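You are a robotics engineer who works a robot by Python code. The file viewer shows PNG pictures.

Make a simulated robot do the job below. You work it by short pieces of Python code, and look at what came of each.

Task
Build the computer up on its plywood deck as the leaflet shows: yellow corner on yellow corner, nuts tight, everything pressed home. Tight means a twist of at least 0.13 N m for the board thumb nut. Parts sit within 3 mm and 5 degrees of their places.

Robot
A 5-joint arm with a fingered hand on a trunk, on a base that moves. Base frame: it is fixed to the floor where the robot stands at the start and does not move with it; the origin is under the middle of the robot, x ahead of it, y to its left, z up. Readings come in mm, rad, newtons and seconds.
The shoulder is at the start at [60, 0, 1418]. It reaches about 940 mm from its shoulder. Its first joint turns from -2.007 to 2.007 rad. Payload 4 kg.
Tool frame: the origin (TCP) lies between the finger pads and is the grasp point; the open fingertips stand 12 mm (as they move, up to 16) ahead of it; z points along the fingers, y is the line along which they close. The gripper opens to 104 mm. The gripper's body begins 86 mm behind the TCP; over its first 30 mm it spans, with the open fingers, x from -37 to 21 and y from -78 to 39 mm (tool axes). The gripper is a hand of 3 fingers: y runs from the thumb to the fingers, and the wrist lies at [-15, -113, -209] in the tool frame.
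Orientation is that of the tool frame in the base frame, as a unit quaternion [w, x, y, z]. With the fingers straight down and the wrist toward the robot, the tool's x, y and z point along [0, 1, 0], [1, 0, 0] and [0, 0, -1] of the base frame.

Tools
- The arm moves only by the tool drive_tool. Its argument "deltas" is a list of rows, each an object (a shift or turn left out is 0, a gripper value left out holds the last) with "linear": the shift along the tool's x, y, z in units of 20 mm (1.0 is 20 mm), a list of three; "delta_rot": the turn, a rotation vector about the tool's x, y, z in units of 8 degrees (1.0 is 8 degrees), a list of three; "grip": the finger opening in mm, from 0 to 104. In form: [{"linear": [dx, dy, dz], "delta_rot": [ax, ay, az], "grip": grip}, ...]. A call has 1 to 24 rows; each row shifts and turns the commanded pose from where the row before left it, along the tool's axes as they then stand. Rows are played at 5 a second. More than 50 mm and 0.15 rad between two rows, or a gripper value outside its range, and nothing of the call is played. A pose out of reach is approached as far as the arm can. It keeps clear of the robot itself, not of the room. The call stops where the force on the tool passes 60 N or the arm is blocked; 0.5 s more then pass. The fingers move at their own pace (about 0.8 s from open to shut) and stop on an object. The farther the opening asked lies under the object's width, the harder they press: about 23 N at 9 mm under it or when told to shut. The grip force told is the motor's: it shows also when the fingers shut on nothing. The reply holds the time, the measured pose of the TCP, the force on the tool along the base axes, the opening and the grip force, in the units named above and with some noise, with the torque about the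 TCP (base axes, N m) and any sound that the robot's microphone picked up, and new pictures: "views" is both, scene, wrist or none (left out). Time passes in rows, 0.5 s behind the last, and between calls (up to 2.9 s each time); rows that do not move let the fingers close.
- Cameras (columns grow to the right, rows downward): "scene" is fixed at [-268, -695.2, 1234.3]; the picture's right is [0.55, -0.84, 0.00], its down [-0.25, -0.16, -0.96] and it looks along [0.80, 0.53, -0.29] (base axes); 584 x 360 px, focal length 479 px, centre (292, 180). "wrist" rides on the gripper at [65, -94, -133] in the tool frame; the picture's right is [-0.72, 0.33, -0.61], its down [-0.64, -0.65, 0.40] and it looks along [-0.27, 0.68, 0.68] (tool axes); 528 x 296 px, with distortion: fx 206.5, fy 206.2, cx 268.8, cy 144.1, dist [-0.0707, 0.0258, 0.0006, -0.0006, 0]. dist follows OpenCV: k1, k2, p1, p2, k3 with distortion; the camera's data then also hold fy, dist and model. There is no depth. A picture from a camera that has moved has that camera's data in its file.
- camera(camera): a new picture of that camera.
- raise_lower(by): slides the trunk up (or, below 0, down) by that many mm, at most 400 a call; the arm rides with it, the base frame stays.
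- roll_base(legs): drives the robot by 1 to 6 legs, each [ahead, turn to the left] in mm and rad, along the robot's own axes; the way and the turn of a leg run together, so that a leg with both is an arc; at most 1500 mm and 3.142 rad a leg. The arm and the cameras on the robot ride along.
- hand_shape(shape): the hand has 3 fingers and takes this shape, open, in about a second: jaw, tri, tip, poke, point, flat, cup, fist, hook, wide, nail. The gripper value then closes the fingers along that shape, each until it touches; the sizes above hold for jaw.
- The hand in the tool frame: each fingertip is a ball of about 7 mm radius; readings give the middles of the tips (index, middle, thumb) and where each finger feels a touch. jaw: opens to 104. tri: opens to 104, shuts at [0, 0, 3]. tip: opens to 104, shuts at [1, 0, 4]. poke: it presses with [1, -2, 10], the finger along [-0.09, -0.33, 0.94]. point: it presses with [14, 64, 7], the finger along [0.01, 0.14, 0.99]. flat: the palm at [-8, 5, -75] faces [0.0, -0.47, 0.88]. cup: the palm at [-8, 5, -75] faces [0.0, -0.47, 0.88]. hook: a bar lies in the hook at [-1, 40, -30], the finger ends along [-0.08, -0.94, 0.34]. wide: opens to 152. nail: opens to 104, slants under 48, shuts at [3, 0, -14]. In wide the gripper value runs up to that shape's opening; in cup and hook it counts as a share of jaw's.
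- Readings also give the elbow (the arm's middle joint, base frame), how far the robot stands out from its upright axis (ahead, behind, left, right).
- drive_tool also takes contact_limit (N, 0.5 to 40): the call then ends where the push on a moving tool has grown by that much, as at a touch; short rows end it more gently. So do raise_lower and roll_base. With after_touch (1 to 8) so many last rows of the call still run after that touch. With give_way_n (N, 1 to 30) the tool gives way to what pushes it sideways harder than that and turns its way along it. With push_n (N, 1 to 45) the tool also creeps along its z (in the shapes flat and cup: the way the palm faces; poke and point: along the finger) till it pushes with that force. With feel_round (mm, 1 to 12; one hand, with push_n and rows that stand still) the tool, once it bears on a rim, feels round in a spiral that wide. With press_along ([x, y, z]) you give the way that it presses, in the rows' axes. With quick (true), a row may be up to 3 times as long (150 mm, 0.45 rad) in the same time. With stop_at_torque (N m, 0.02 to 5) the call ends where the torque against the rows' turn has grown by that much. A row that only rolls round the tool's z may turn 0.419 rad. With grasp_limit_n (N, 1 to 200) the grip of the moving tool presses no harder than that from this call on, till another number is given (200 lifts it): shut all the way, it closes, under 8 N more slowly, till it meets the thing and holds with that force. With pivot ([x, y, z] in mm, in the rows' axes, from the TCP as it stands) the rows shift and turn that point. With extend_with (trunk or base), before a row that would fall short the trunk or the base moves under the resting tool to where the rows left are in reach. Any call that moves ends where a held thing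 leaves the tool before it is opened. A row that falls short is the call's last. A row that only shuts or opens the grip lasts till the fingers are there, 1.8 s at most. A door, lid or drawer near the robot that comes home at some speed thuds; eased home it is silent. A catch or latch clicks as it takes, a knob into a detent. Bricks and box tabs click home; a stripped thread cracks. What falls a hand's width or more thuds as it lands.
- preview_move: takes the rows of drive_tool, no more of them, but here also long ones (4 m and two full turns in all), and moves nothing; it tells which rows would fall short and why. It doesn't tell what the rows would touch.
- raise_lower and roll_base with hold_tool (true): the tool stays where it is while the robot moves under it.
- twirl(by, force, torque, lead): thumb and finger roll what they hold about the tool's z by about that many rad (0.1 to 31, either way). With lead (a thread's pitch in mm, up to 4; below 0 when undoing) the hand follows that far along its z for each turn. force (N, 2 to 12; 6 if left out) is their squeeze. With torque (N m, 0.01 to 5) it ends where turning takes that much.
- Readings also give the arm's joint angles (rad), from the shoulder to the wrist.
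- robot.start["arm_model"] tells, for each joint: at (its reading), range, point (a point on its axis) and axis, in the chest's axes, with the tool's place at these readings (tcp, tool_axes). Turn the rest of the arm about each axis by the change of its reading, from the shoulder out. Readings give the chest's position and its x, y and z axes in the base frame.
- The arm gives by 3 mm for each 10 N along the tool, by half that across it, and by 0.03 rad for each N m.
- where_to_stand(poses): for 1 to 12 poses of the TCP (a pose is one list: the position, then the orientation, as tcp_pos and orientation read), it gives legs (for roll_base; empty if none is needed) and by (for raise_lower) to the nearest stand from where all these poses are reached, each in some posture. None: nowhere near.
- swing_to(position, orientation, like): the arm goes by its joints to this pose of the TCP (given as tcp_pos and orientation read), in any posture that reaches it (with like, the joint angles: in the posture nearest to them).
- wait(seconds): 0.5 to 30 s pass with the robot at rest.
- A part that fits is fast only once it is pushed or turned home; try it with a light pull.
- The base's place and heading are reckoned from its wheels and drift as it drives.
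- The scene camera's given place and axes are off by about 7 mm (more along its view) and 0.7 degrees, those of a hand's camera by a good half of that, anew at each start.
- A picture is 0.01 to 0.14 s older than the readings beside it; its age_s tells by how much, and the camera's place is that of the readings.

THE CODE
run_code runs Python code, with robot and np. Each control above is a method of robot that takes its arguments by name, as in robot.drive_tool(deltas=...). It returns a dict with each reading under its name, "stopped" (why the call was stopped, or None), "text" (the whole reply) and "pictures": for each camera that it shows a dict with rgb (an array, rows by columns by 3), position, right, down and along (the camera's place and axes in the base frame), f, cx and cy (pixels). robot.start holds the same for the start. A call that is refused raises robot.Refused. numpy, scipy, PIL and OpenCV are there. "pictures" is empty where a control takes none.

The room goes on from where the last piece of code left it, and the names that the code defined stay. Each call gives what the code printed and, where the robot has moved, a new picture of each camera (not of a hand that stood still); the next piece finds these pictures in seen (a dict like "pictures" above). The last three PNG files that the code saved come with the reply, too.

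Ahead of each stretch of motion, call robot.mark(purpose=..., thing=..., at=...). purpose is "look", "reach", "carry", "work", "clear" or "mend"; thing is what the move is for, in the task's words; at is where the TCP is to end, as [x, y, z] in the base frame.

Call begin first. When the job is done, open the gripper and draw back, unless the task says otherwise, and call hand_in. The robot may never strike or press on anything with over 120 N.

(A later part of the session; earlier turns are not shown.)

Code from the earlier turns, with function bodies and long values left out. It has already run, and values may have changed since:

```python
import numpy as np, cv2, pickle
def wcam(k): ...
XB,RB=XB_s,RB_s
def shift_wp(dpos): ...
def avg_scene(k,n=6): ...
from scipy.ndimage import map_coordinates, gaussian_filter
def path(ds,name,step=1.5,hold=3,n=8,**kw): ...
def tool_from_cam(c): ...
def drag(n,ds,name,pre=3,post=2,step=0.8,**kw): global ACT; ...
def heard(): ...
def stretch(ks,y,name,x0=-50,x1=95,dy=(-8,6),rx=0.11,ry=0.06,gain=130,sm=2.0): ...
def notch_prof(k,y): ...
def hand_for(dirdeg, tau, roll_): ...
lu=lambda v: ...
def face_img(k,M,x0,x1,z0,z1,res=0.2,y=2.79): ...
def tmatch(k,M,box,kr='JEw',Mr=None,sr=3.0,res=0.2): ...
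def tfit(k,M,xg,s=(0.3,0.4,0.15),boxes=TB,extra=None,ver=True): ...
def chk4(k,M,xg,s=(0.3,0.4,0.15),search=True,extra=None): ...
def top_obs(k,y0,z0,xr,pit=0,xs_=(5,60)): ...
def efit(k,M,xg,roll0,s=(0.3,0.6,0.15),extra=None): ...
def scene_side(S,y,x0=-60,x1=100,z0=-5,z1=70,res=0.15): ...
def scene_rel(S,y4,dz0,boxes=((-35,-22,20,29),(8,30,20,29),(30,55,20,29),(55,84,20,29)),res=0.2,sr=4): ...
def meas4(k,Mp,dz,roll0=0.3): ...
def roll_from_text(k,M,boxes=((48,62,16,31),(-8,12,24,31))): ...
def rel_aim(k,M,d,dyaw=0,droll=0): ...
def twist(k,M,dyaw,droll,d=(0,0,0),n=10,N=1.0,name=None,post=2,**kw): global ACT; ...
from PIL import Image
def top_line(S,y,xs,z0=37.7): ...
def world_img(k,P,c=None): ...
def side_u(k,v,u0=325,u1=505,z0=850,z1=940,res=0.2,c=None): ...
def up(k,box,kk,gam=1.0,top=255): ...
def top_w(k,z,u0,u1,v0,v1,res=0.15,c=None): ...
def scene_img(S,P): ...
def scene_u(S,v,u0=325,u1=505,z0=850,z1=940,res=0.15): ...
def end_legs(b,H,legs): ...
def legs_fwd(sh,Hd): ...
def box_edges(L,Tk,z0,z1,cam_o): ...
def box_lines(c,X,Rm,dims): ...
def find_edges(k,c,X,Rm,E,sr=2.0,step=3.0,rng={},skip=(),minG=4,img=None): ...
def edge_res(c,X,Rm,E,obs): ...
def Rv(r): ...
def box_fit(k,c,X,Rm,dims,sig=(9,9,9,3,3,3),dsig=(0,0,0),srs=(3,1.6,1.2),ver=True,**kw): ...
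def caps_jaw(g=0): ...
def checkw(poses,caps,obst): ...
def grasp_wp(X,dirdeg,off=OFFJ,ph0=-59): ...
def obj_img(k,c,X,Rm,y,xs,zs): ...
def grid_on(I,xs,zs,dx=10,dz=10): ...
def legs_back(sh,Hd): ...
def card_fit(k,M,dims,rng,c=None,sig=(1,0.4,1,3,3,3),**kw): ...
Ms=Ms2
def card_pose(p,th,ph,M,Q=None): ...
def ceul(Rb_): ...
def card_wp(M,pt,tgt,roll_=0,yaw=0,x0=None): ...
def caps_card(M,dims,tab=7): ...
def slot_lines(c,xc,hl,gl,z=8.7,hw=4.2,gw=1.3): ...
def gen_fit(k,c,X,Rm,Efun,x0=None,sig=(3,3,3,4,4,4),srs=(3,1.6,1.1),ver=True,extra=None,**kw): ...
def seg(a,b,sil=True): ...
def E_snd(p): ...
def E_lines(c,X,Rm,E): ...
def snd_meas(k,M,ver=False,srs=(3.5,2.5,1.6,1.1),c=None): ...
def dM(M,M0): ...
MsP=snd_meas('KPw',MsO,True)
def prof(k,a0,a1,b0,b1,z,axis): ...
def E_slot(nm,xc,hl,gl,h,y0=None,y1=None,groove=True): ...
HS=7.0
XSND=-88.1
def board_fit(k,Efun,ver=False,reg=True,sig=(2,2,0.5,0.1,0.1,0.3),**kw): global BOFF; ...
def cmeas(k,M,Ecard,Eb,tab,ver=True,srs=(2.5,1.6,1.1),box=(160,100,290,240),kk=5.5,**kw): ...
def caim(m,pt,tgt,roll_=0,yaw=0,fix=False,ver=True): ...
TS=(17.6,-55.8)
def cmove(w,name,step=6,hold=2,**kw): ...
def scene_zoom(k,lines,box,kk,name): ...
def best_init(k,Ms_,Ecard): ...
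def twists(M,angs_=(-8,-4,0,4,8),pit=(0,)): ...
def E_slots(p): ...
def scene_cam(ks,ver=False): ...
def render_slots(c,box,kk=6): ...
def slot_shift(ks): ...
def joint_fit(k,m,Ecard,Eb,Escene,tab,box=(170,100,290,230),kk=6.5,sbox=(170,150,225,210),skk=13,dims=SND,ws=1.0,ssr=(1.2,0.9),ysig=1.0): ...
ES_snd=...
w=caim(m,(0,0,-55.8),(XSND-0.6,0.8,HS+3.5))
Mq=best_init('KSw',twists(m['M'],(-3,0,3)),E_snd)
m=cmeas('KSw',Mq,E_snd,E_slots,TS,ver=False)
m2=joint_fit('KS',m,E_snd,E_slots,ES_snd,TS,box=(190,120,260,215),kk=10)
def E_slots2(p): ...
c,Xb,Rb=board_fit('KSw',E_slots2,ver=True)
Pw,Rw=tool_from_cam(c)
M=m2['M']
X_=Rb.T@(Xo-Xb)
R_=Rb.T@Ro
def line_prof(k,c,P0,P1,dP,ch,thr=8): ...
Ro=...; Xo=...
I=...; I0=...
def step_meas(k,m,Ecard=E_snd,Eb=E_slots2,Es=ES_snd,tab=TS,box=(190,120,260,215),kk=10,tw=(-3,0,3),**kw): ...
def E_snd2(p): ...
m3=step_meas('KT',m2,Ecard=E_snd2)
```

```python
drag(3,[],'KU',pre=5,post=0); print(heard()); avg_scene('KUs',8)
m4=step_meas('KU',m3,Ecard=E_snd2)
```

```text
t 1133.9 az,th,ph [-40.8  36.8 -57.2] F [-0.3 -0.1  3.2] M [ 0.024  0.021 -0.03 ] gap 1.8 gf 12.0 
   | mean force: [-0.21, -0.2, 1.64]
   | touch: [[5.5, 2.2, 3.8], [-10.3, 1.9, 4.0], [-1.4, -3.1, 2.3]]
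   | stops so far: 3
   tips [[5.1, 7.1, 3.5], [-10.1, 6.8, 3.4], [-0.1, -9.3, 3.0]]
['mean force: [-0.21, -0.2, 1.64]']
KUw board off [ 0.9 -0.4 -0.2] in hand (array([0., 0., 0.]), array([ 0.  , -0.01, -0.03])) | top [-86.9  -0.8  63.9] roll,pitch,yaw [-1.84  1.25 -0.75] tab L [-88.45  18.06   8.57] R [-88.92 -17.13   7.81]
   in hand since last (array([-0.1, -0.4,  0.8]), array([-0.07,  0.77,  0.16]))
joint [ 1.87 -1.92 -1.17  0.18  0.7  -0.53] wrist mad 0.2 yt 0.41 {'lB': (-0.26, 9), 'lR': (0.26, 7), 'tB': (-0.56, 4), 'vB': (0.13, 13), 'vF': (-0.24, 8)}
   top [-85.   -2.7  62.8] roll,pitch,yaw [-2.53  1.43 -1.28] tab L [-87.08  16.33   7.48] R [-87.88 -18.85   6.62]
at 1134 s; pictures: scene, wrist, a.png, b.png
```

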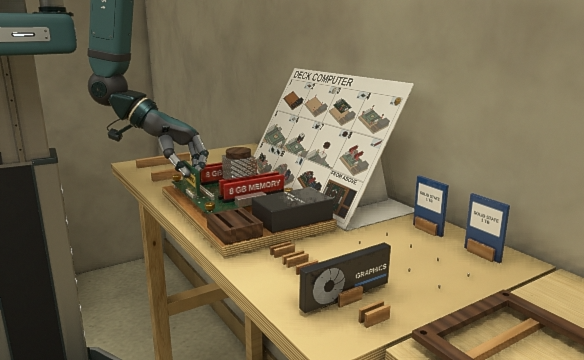

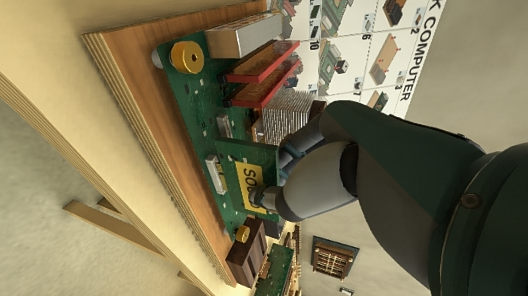

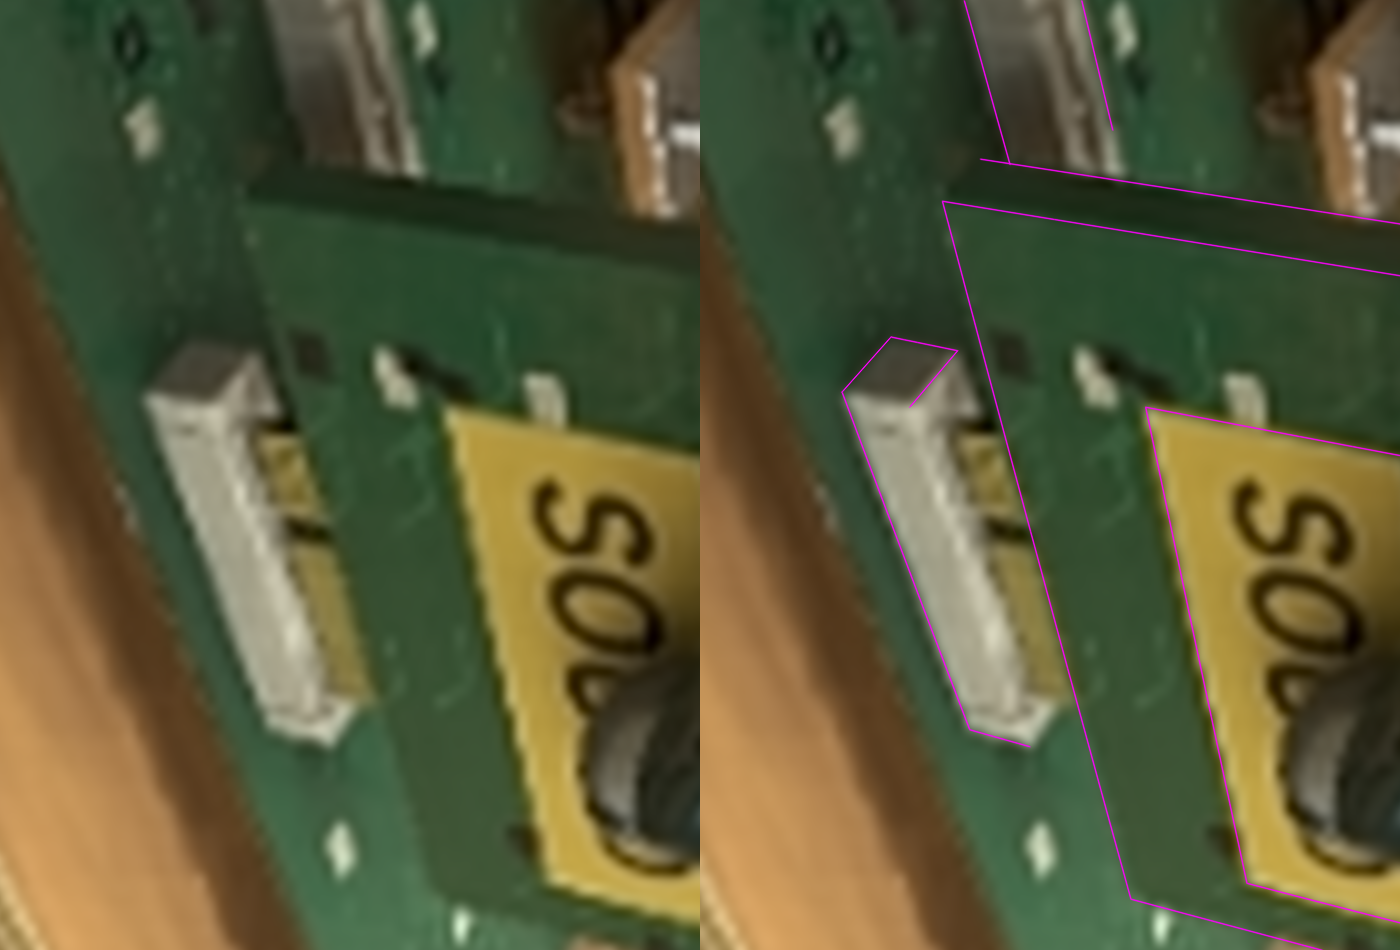

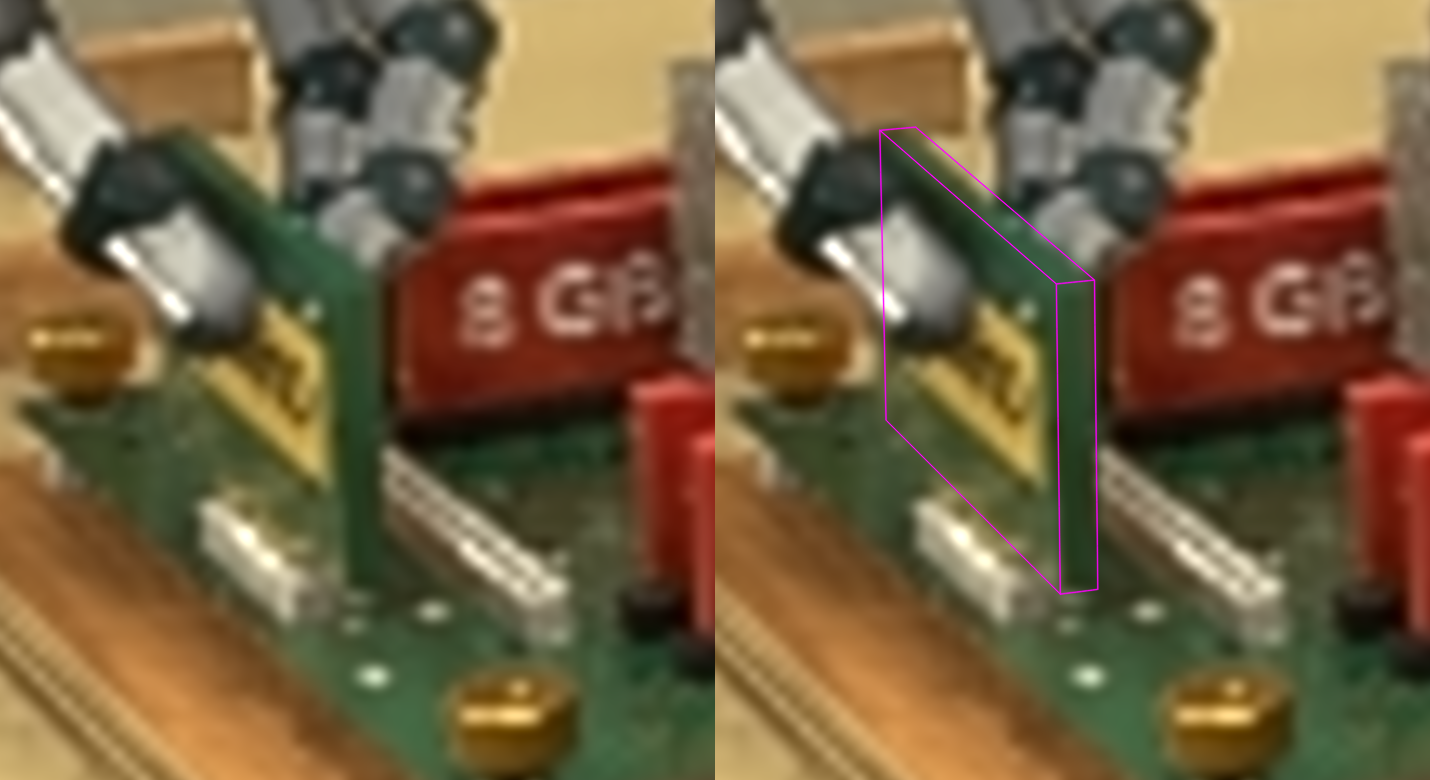

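```python
def slot_top(k,xc,y0,y1,Eb,z=None,ry=0.04,rx=0.04,marks=(),gain=1.15):
    z=HS if z is None else z
    ck,Xk,Rk=board_fit(k,Eb)
    xs_=np.arange(xc+6,xc-6,-rx); ys_=np.arange(y0,y1,-ry); gx,gy=np.meshgrid(xs_,ys_,indexing='ij')
    I=np.clip(gain*world_img(k,Xk+np.stack([gx,gy,0*gx+z],-1)@Rk.T,ck),0,255).astype(np.uint8).copy()
    for y in marks:
        for dx in (-3.75,-1.15,1.15,3.75): cv2.drawMarker(I,(int((y0-y)/ry),int((6-dx)/rx)),(255,0,255),cv2.MARKER_CROSS,7,1)
    cv2.putText(I,k,(4,14),0,0.5,(255,255,0)); return I
mk=(22.5,18.7,12,7,0,-6,-12,-18.7,-22.5)
Image.fromarray(np.vstack([slot_top(k,XSND,26,-26,E_slots2,marks=mk) for k in ('KPw','KRw','KTw','KUw')])).save('a.png')
```

```text
at 1134 s; pictures: a.png
```

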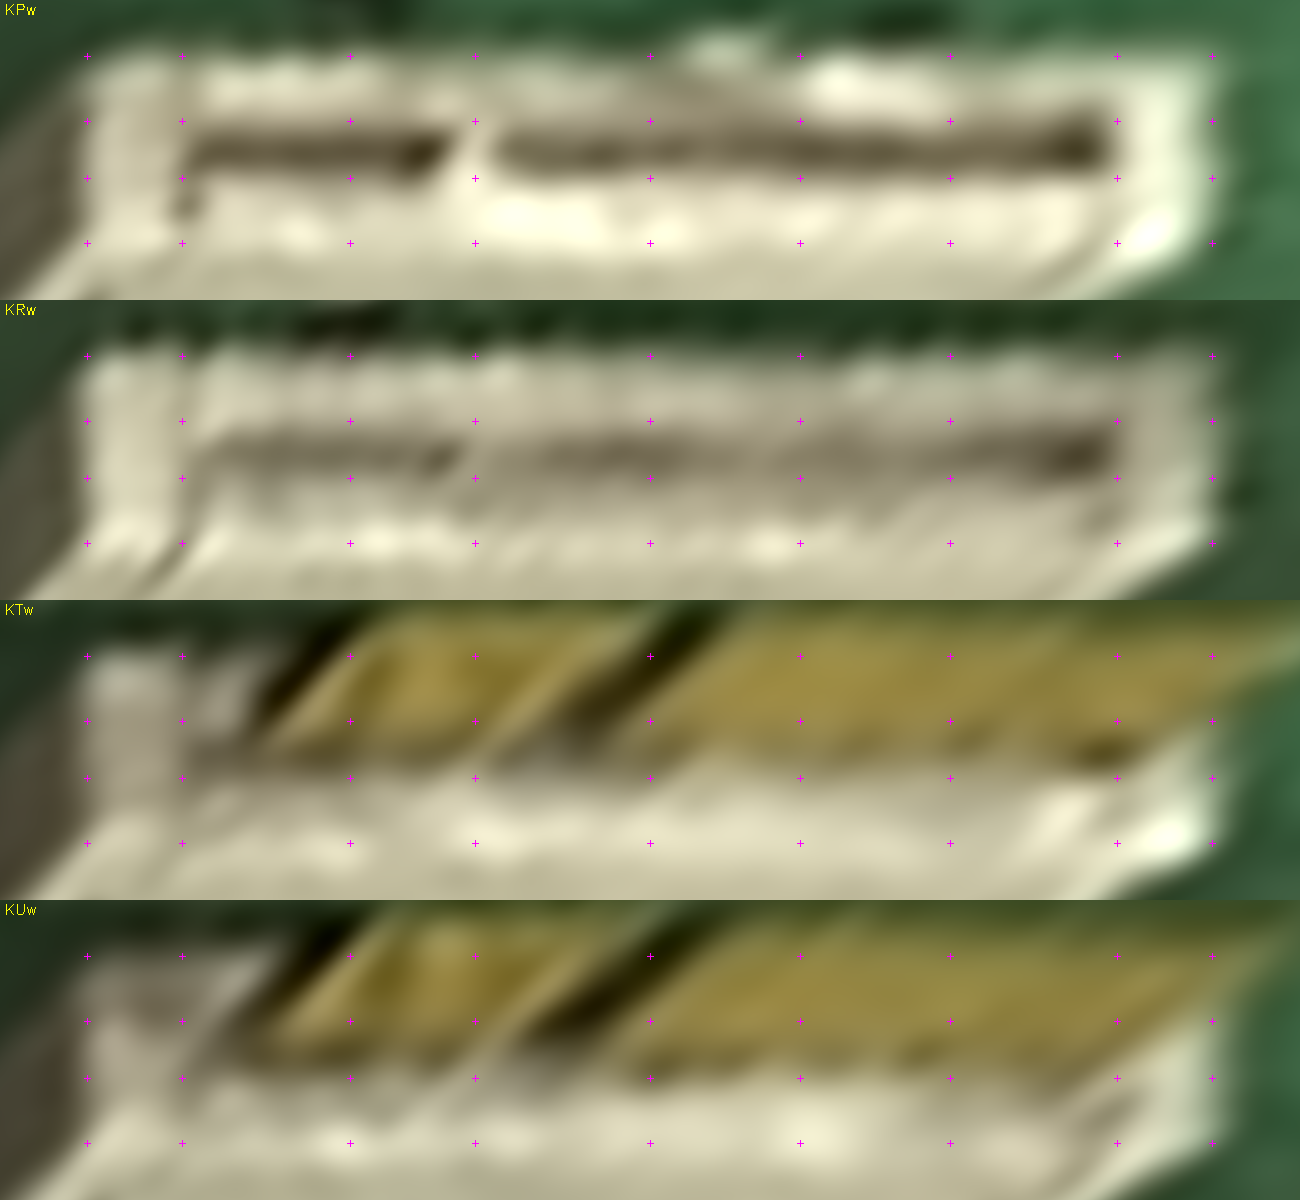

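```python
drag(1.5,[(-0.3,2.0,0)],'KV',pre=2,post=4,step=0.5); print(heard()); avg_scene('KVs',8)
m5=step_meas('KV',m3,Ecard=E_snd2,ysig=0.4)
Image.fromarray(np.vstack([slot_top(k,XSND,26,-26,E_slots2,marks=mk) for k in ('KUw','KVw')])).save('c.png')
```

```text
t 1136.3 az,th,ph [-40.7  36.8 -57.1] F [0.  0.2 1.8] M [ 0.012 -0.028  0.   ] gap 1.6 gf 11.4 
   | mean force: [-0.05, -0.95, 1.3]
   | touch: [[6.1, 3.8, 4.0], [-10.0, 2.3, 4.8], [0.2, -4.8, 3.3]]
   | stops so far: 3
   tips [[5.1, 7.1, 3.5], [-10.1, 6.8, 3.4], [-0.1, -9.3, 3.0]]
['mean force: [-0.05, -0.95, 1.3]']
KVw board off [ 0.8 -0.1  0. ] in hand (array([-0., -0.,  0.]), array([0.02, 0.02, 0.01])) | top [-87.7   0.8  63.7] roll,pitch,yaw [-0.75 -0.5  -0.8 ] tab L [-88.16  17.92   7.72] R [-88.65 -17.27   8.04]
   in hand since last (array([-0.7, -0.8,  0.4]), array([ 1.02, -1.01,  0.08]))
joint [ 1.8  -1.88 -1.11  0.17  0.59 -0.54] wrist mad 0.18 yt 0.26 {'lB': (-0.19, 8), 'lR': (0.02, 7), 'tB': (-0.51, 4), 'vB': (0.16, 14), 'vF': (0.11, 4)}
   top [-85.9  -1.1  62.6] roll,pitch,yaw [-1.34 -0.33 -1.33] tab L [-86.77  16.22   6.67] R [-87.59 -18.97   6.89]
at 1136 s; pictures: scene, wrist, a.png, b.png, c.png
```

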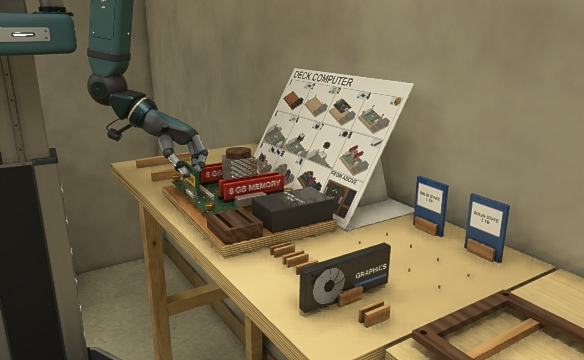

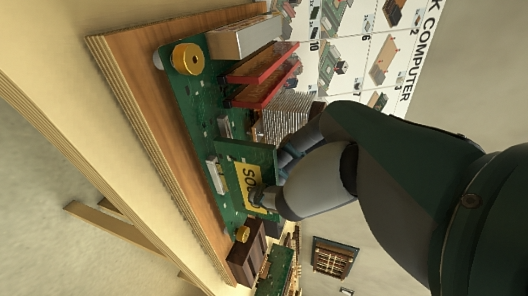

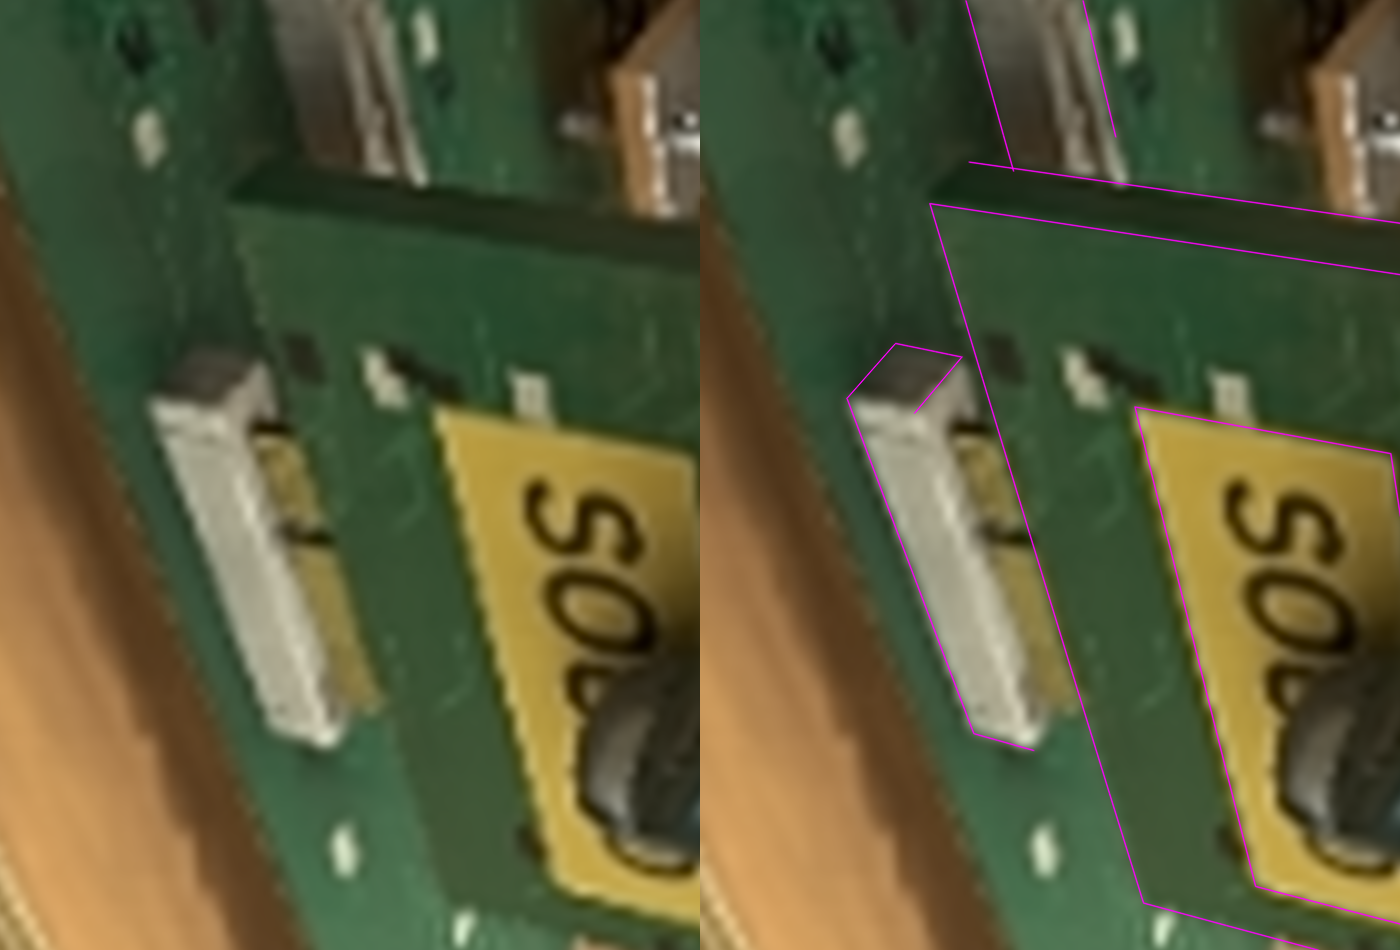

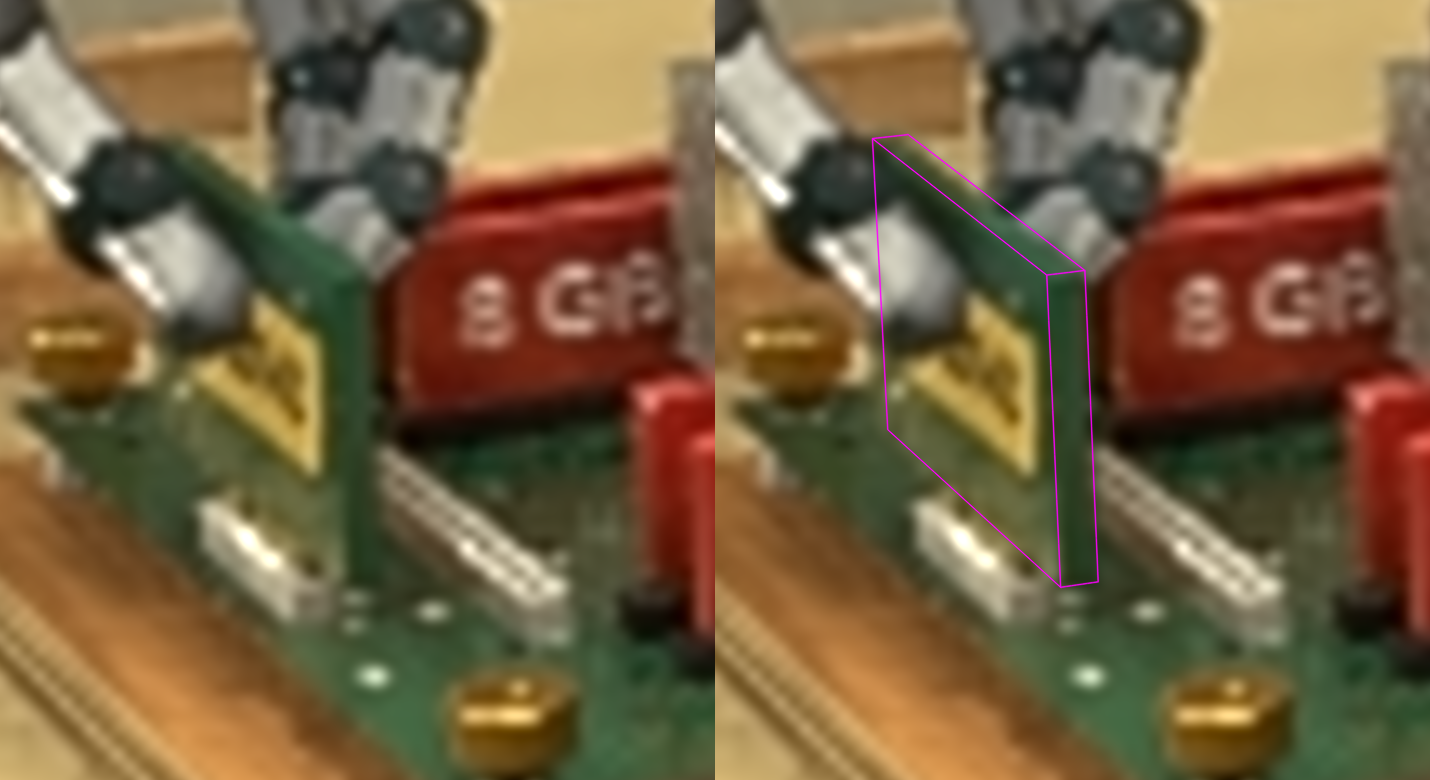

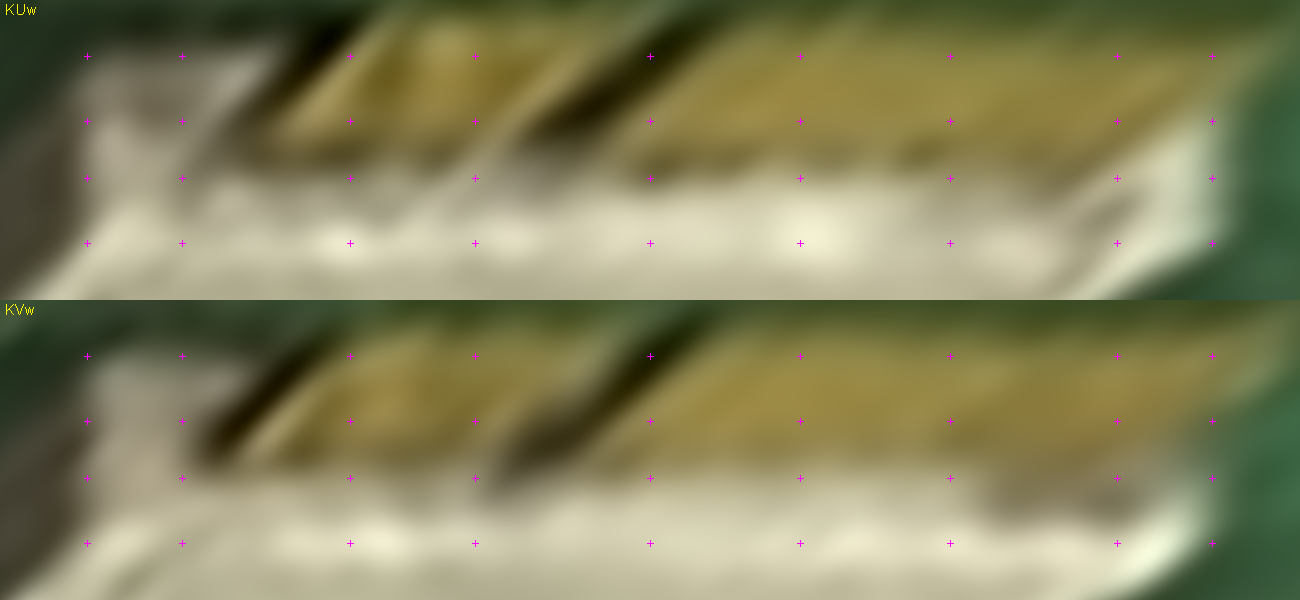

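```python
m1=cmeas('KVw',m5['M'],E_snd2,E_slots2,TS,ver=False)
w=caim(m1,(0,0,-55.8),(-88.9,0.6,7.9+2.2),roll_=-0.5,yaw=0.0)
cmove(w,'KW',step=1.0); avg_scene('KWs',8)
m1=cmeas('KWw',best_init('KWw',twists(m1['M'],(-2,0,2)),E_snd2),E_snd2,E_slots2,TS,ver=False,box=(190,120,260,215),kk=10)
Image.fromarray(np.vstack([slot_top(k,XSND,26,-26,E_slots2,marks=mk) for k in ('KVw','KWw')])).save('c.png')
```

```text
KVw board off [ 0.8 -0.1  0. ] in hand (array([-1.8, -1.8,  1.1]), array([ 0.57, -0.17,  0.51])) | top [-87.6   0.8  63.6] roll,pitch,yaw [-0.77 -0.5  -0.82] tab L [-88.13  17.88   7.7 ] R [-88.63 -17.32   8.01]
aim card [-88.4   2.4  65.9] [-0.5  -1.88  0.  ] th,ph [ 35.7 -58.3] dTCP [-0.7  1.4  2.2]
t 1138.4 az,th,ph [-40.4  36.  -58.7] F [ 0.1 -0.6  1.5] M [-0.004  0.009  0.01 ] gap 1.1 gf 11.7 
   | mean force: [-0.09, -0.44, -0.23]
   | touch: [[5.1, 2.9, 4.5], [-10.1, 1.4, 3.6], [0.9, -3.9, 3.3]]
   | stops so far: 3
   rows 7 est [360.7 151.4 947.2] meas-cmd [ 0.5  0.9 -0.8] [-0.06  0.53  0.45] tips [[5.1, 7.1, 3.5], [-10.1, 6.8, 3.4], [-0.1, -9.3, 3.0]]
    [[5.1, 7.1, 3.5], [-10.1, 6.8, 3.4], [-0.1, -9.3, 3.0]] 1.1 ['mean force: [-0.09, -0.44, -0.23]']
KWw board off [ 1.3 -0.4 -0.5] in hand (array([ 0. ,  0.1, -0. ]), array([-0.02, -0.  , -0.  ])) | top [-88.    3.8  65.2] roll,pitch,yaw [-0.57 -2.47 -0.52] tab L [-88.41  19.02   8.67] R [-88.72 -16.15  10.19]
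at 1138 s; pictures: scene, wrist, a.png, c.png
```

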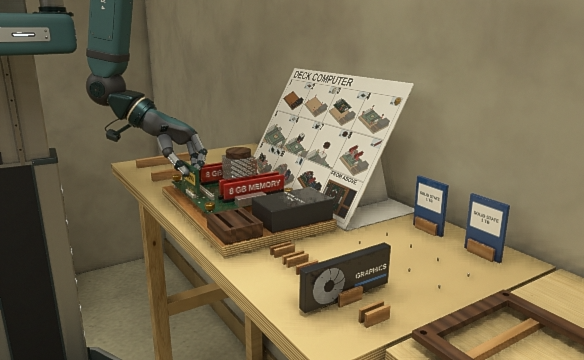

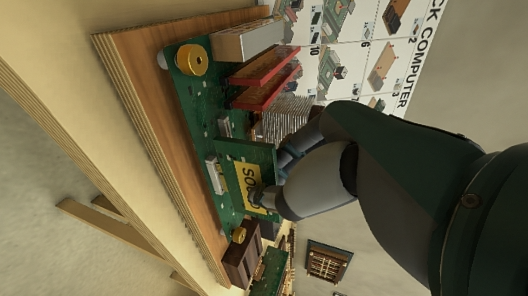

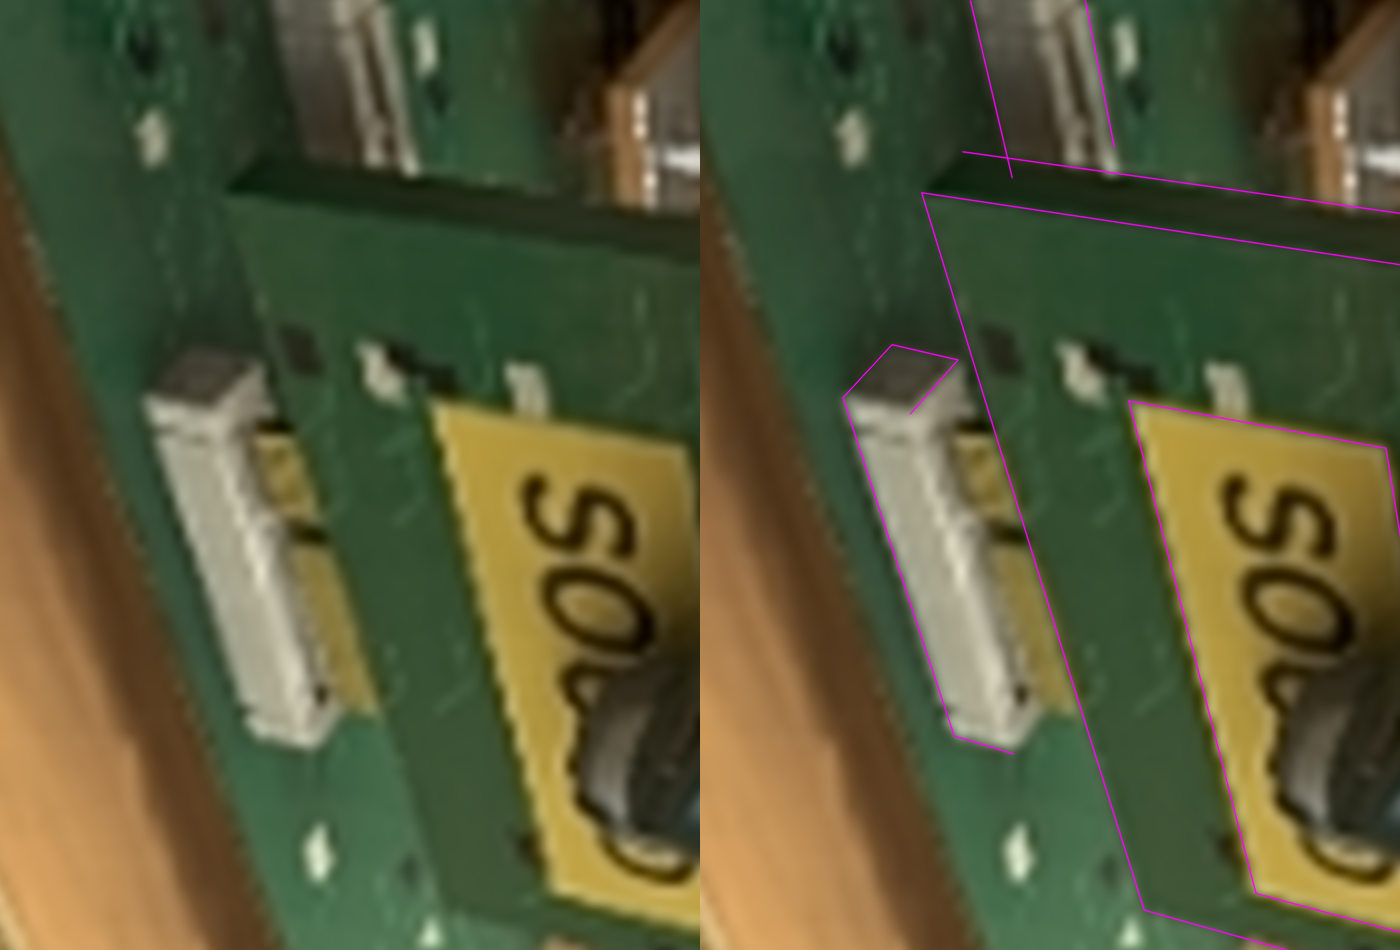

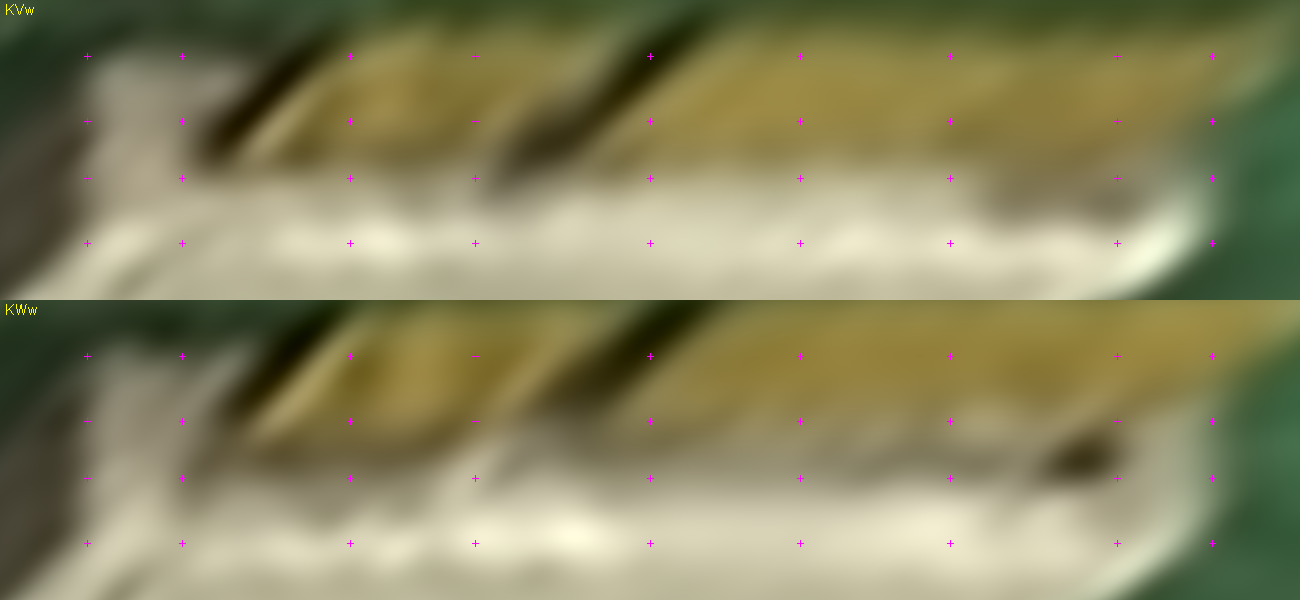

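```python
path([(-0.45,-0.1,0.0)],None,step=1.0,hold=1)
drag(3,[],'KX',pre=6,post=0); print(heard()); avg_scene('KXs',8)
m1=cmeas('KXw',best_init('KXw',twists(m1['M'],(-2,0,2),(-2,0,2)),E_snd2),E_snd2,E_slots2,TS,ver=False,box=(190,120,260,215),kk=10)
Image.fromarray(np.vstack([slot_top(k,XSND,26,-26,E_slots2,marks=mk) for k in ('KVw','KXw')])).save('c.png')
```

```text
t 1138.9 az,th,ph [-40.4  36.  -58.7] F [ 0.3 -1.2 -0.3] M [-0.028 -0.012 -0.03 ] gap 1.1 gf 11.9 
   | touch: [[5.0, 3.3, 4.5], [-9.9, 1.7, 4.0], [0.0, -3.6, 3.5]]
   | stops so far: 3
   rows 2 est [360.6 151.5 947. ] meas-cmd [ 0.8  0.6 -0.4] [-0.11  0.41  0.39] tips [[5.1, 7.1, 3.5], [-10.1, 6.8, 3.4], [-0.1, -9.3, 3.0]]
t 1140.3 az,th,ph [-40.5  36.  -58.8] F [0.5 0.  1.3] M [-0.025 -0.043  0.02 ] gap 1.1 gf 11.8 
   | mean force: [0.09, -0.37, 1.36]
   | touch: [[5.2, 2.9, 4.4], [-11.0, 1.1, 4.2], [-0.3, -3.8, 2.9]]
   | stops so far: 3
   tips [[5.1, 7.1, 3.5], [-10.1, 6.8, 3.4], [-0.1, -9.3, 3.0]]
['mean force: [0.09, -0.37, 1.36]']
KXw board off [ 1.1 -0.3 -0.3] in hand (array([ 0.,  0., -0.]), array([-0.02,  0.04, -0.  ])) | top [-89.5   3.5  64.1] roll,pitch,yaw [ 1.04 -1.88 -0.6 ] tab L [-88.33  19.23   7.76] R [-88.71 -15.95   8.91]
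at 1140 s; pictures: scene, wrist, a.png, c.png
```

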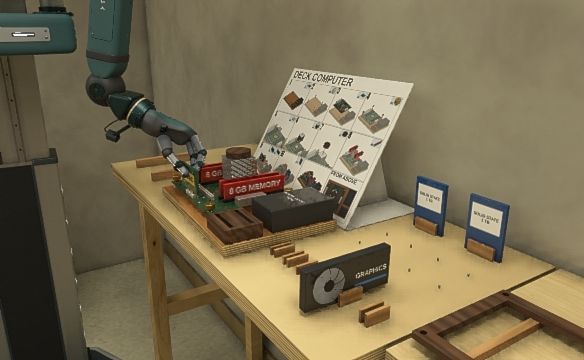

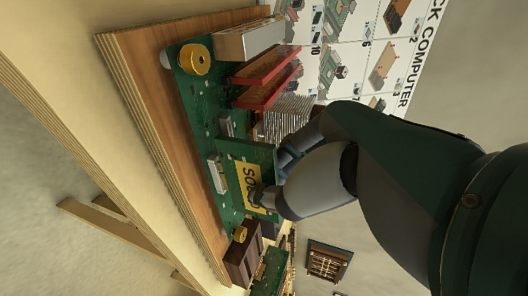

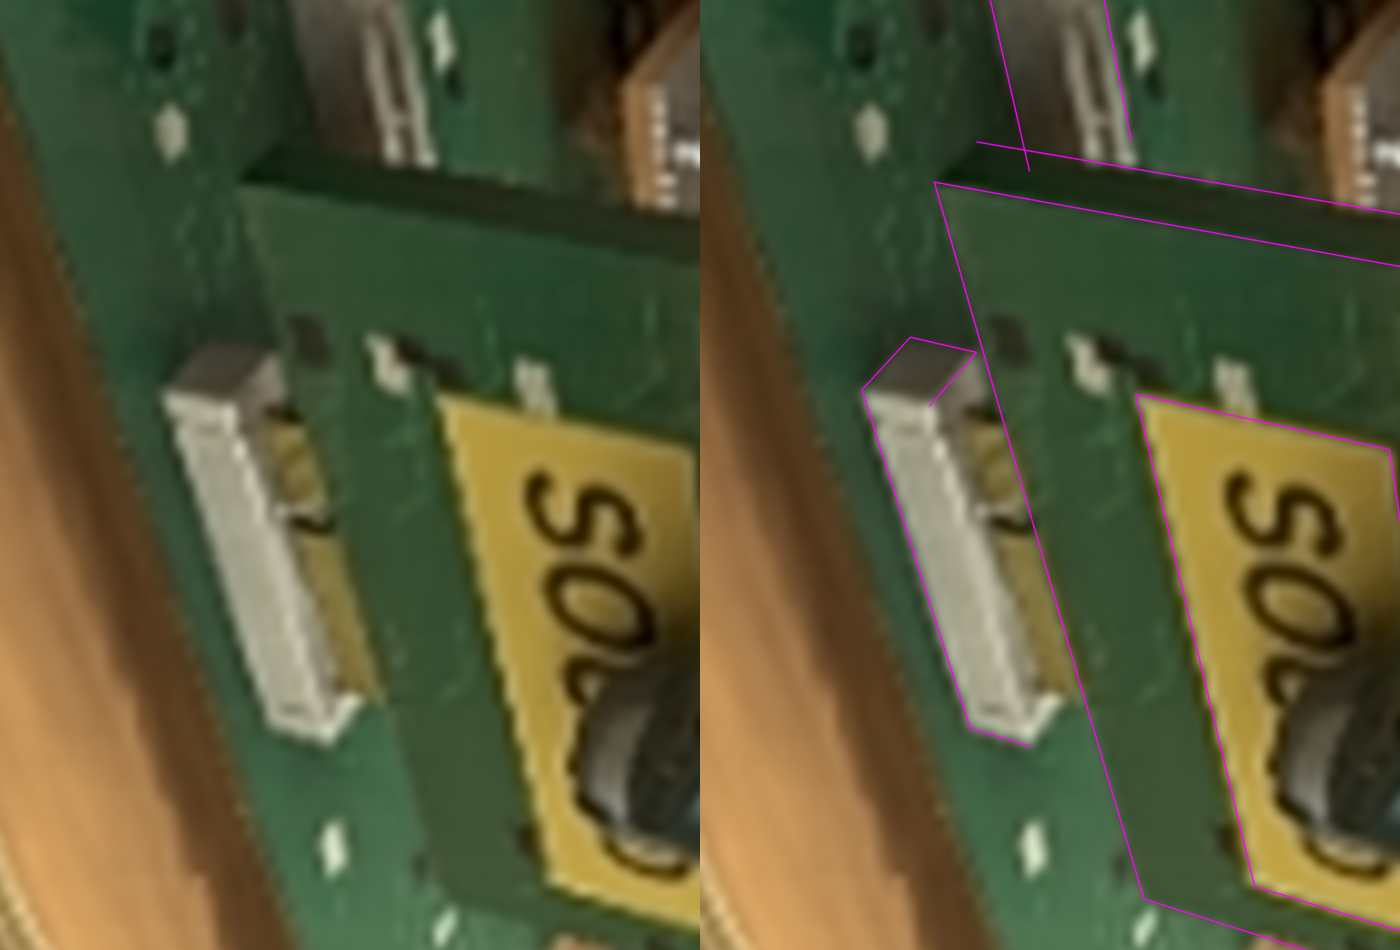

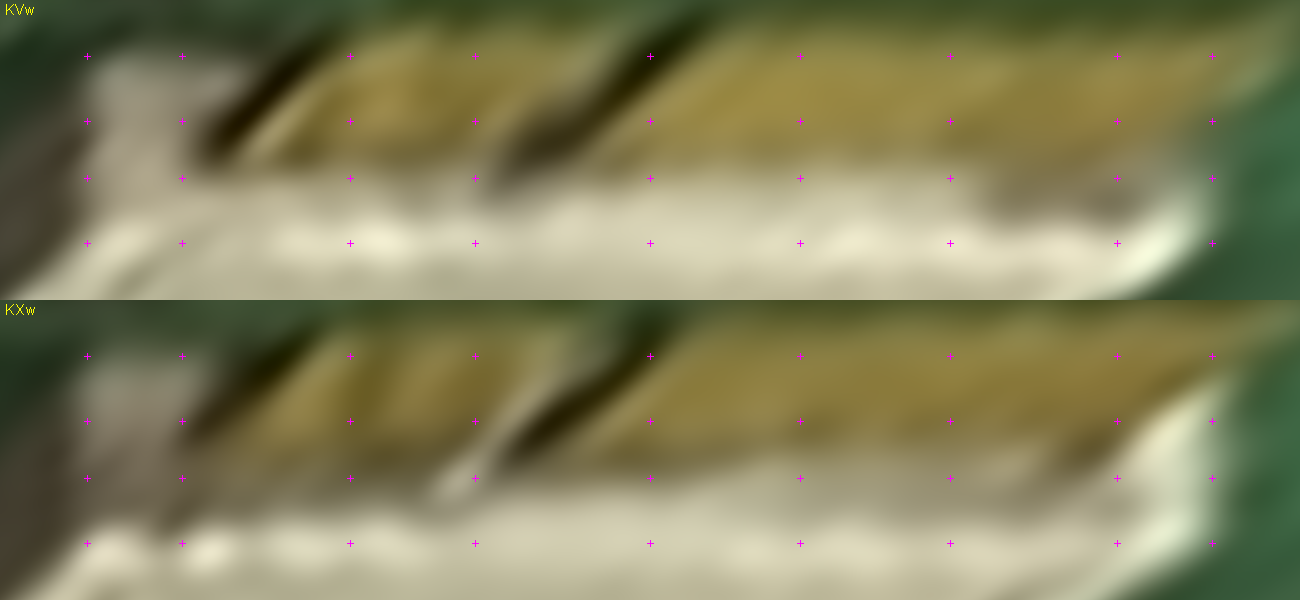

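```python
robot.mark(purpose='work',thing='sound card',at=[float(x) for x in shift_wp((0.8,-1.3,-7))[0]])
drag(8,[(0.8,-1.5,0)],'KY',pre=0,post=5,step=0.5); print(heard()); avg_scene('KYs',8)
m1=cmeas('KYw',best_init('KYw',twists(m1['M'],(-2,0,2),(-2,0,2)),E_snd2),E_snd2,E_slots2,TS,ver=False,box=(190,120,260,215),kk=10)
Image.fromarray(np.vstack([slot_top(k,XSND,26,-26,E_slots2,marks=mk) for k in ('KXw','KYw')])).save('c.png')
```

```text
t 1142.3 az,th,ph [-40.6  35.9 -58.9] F [0.9 1.  7. ] M [-0.022  0.001 -0.05 ] gap 1.1 gf 12.3 
   | mean force: [0.47, -0.29, 6.1]
   | touch: [[5.5, 2.5, 3.4], [-9.7, 2.6, 3.6], [-0.8, -3.3, 2.9]]
   | stops so far: 3
   tips [[5.1, 7.1, 3.5], [-10.1, 6.8, 3.4], [-0.1, -9.3, 3.0]]
['mean force: [0.47, -0.29, 6.1]']
KYw board off [ 1.2 -0.6 -0.5] in hand (array([ 0.1,  0.1, -0.1]), array([-0.05,  0.04, -0.04])) | top [-87.4  -0.6  61.1] roll,pitch,yaw [ 1.06  0.15 -1.5 ] tab L [-85.93  17.07   5.39] R [-86.84 -18.11   5.3 ]
at 1142 s; pictures: scene, wrist, a.png, c.png
```

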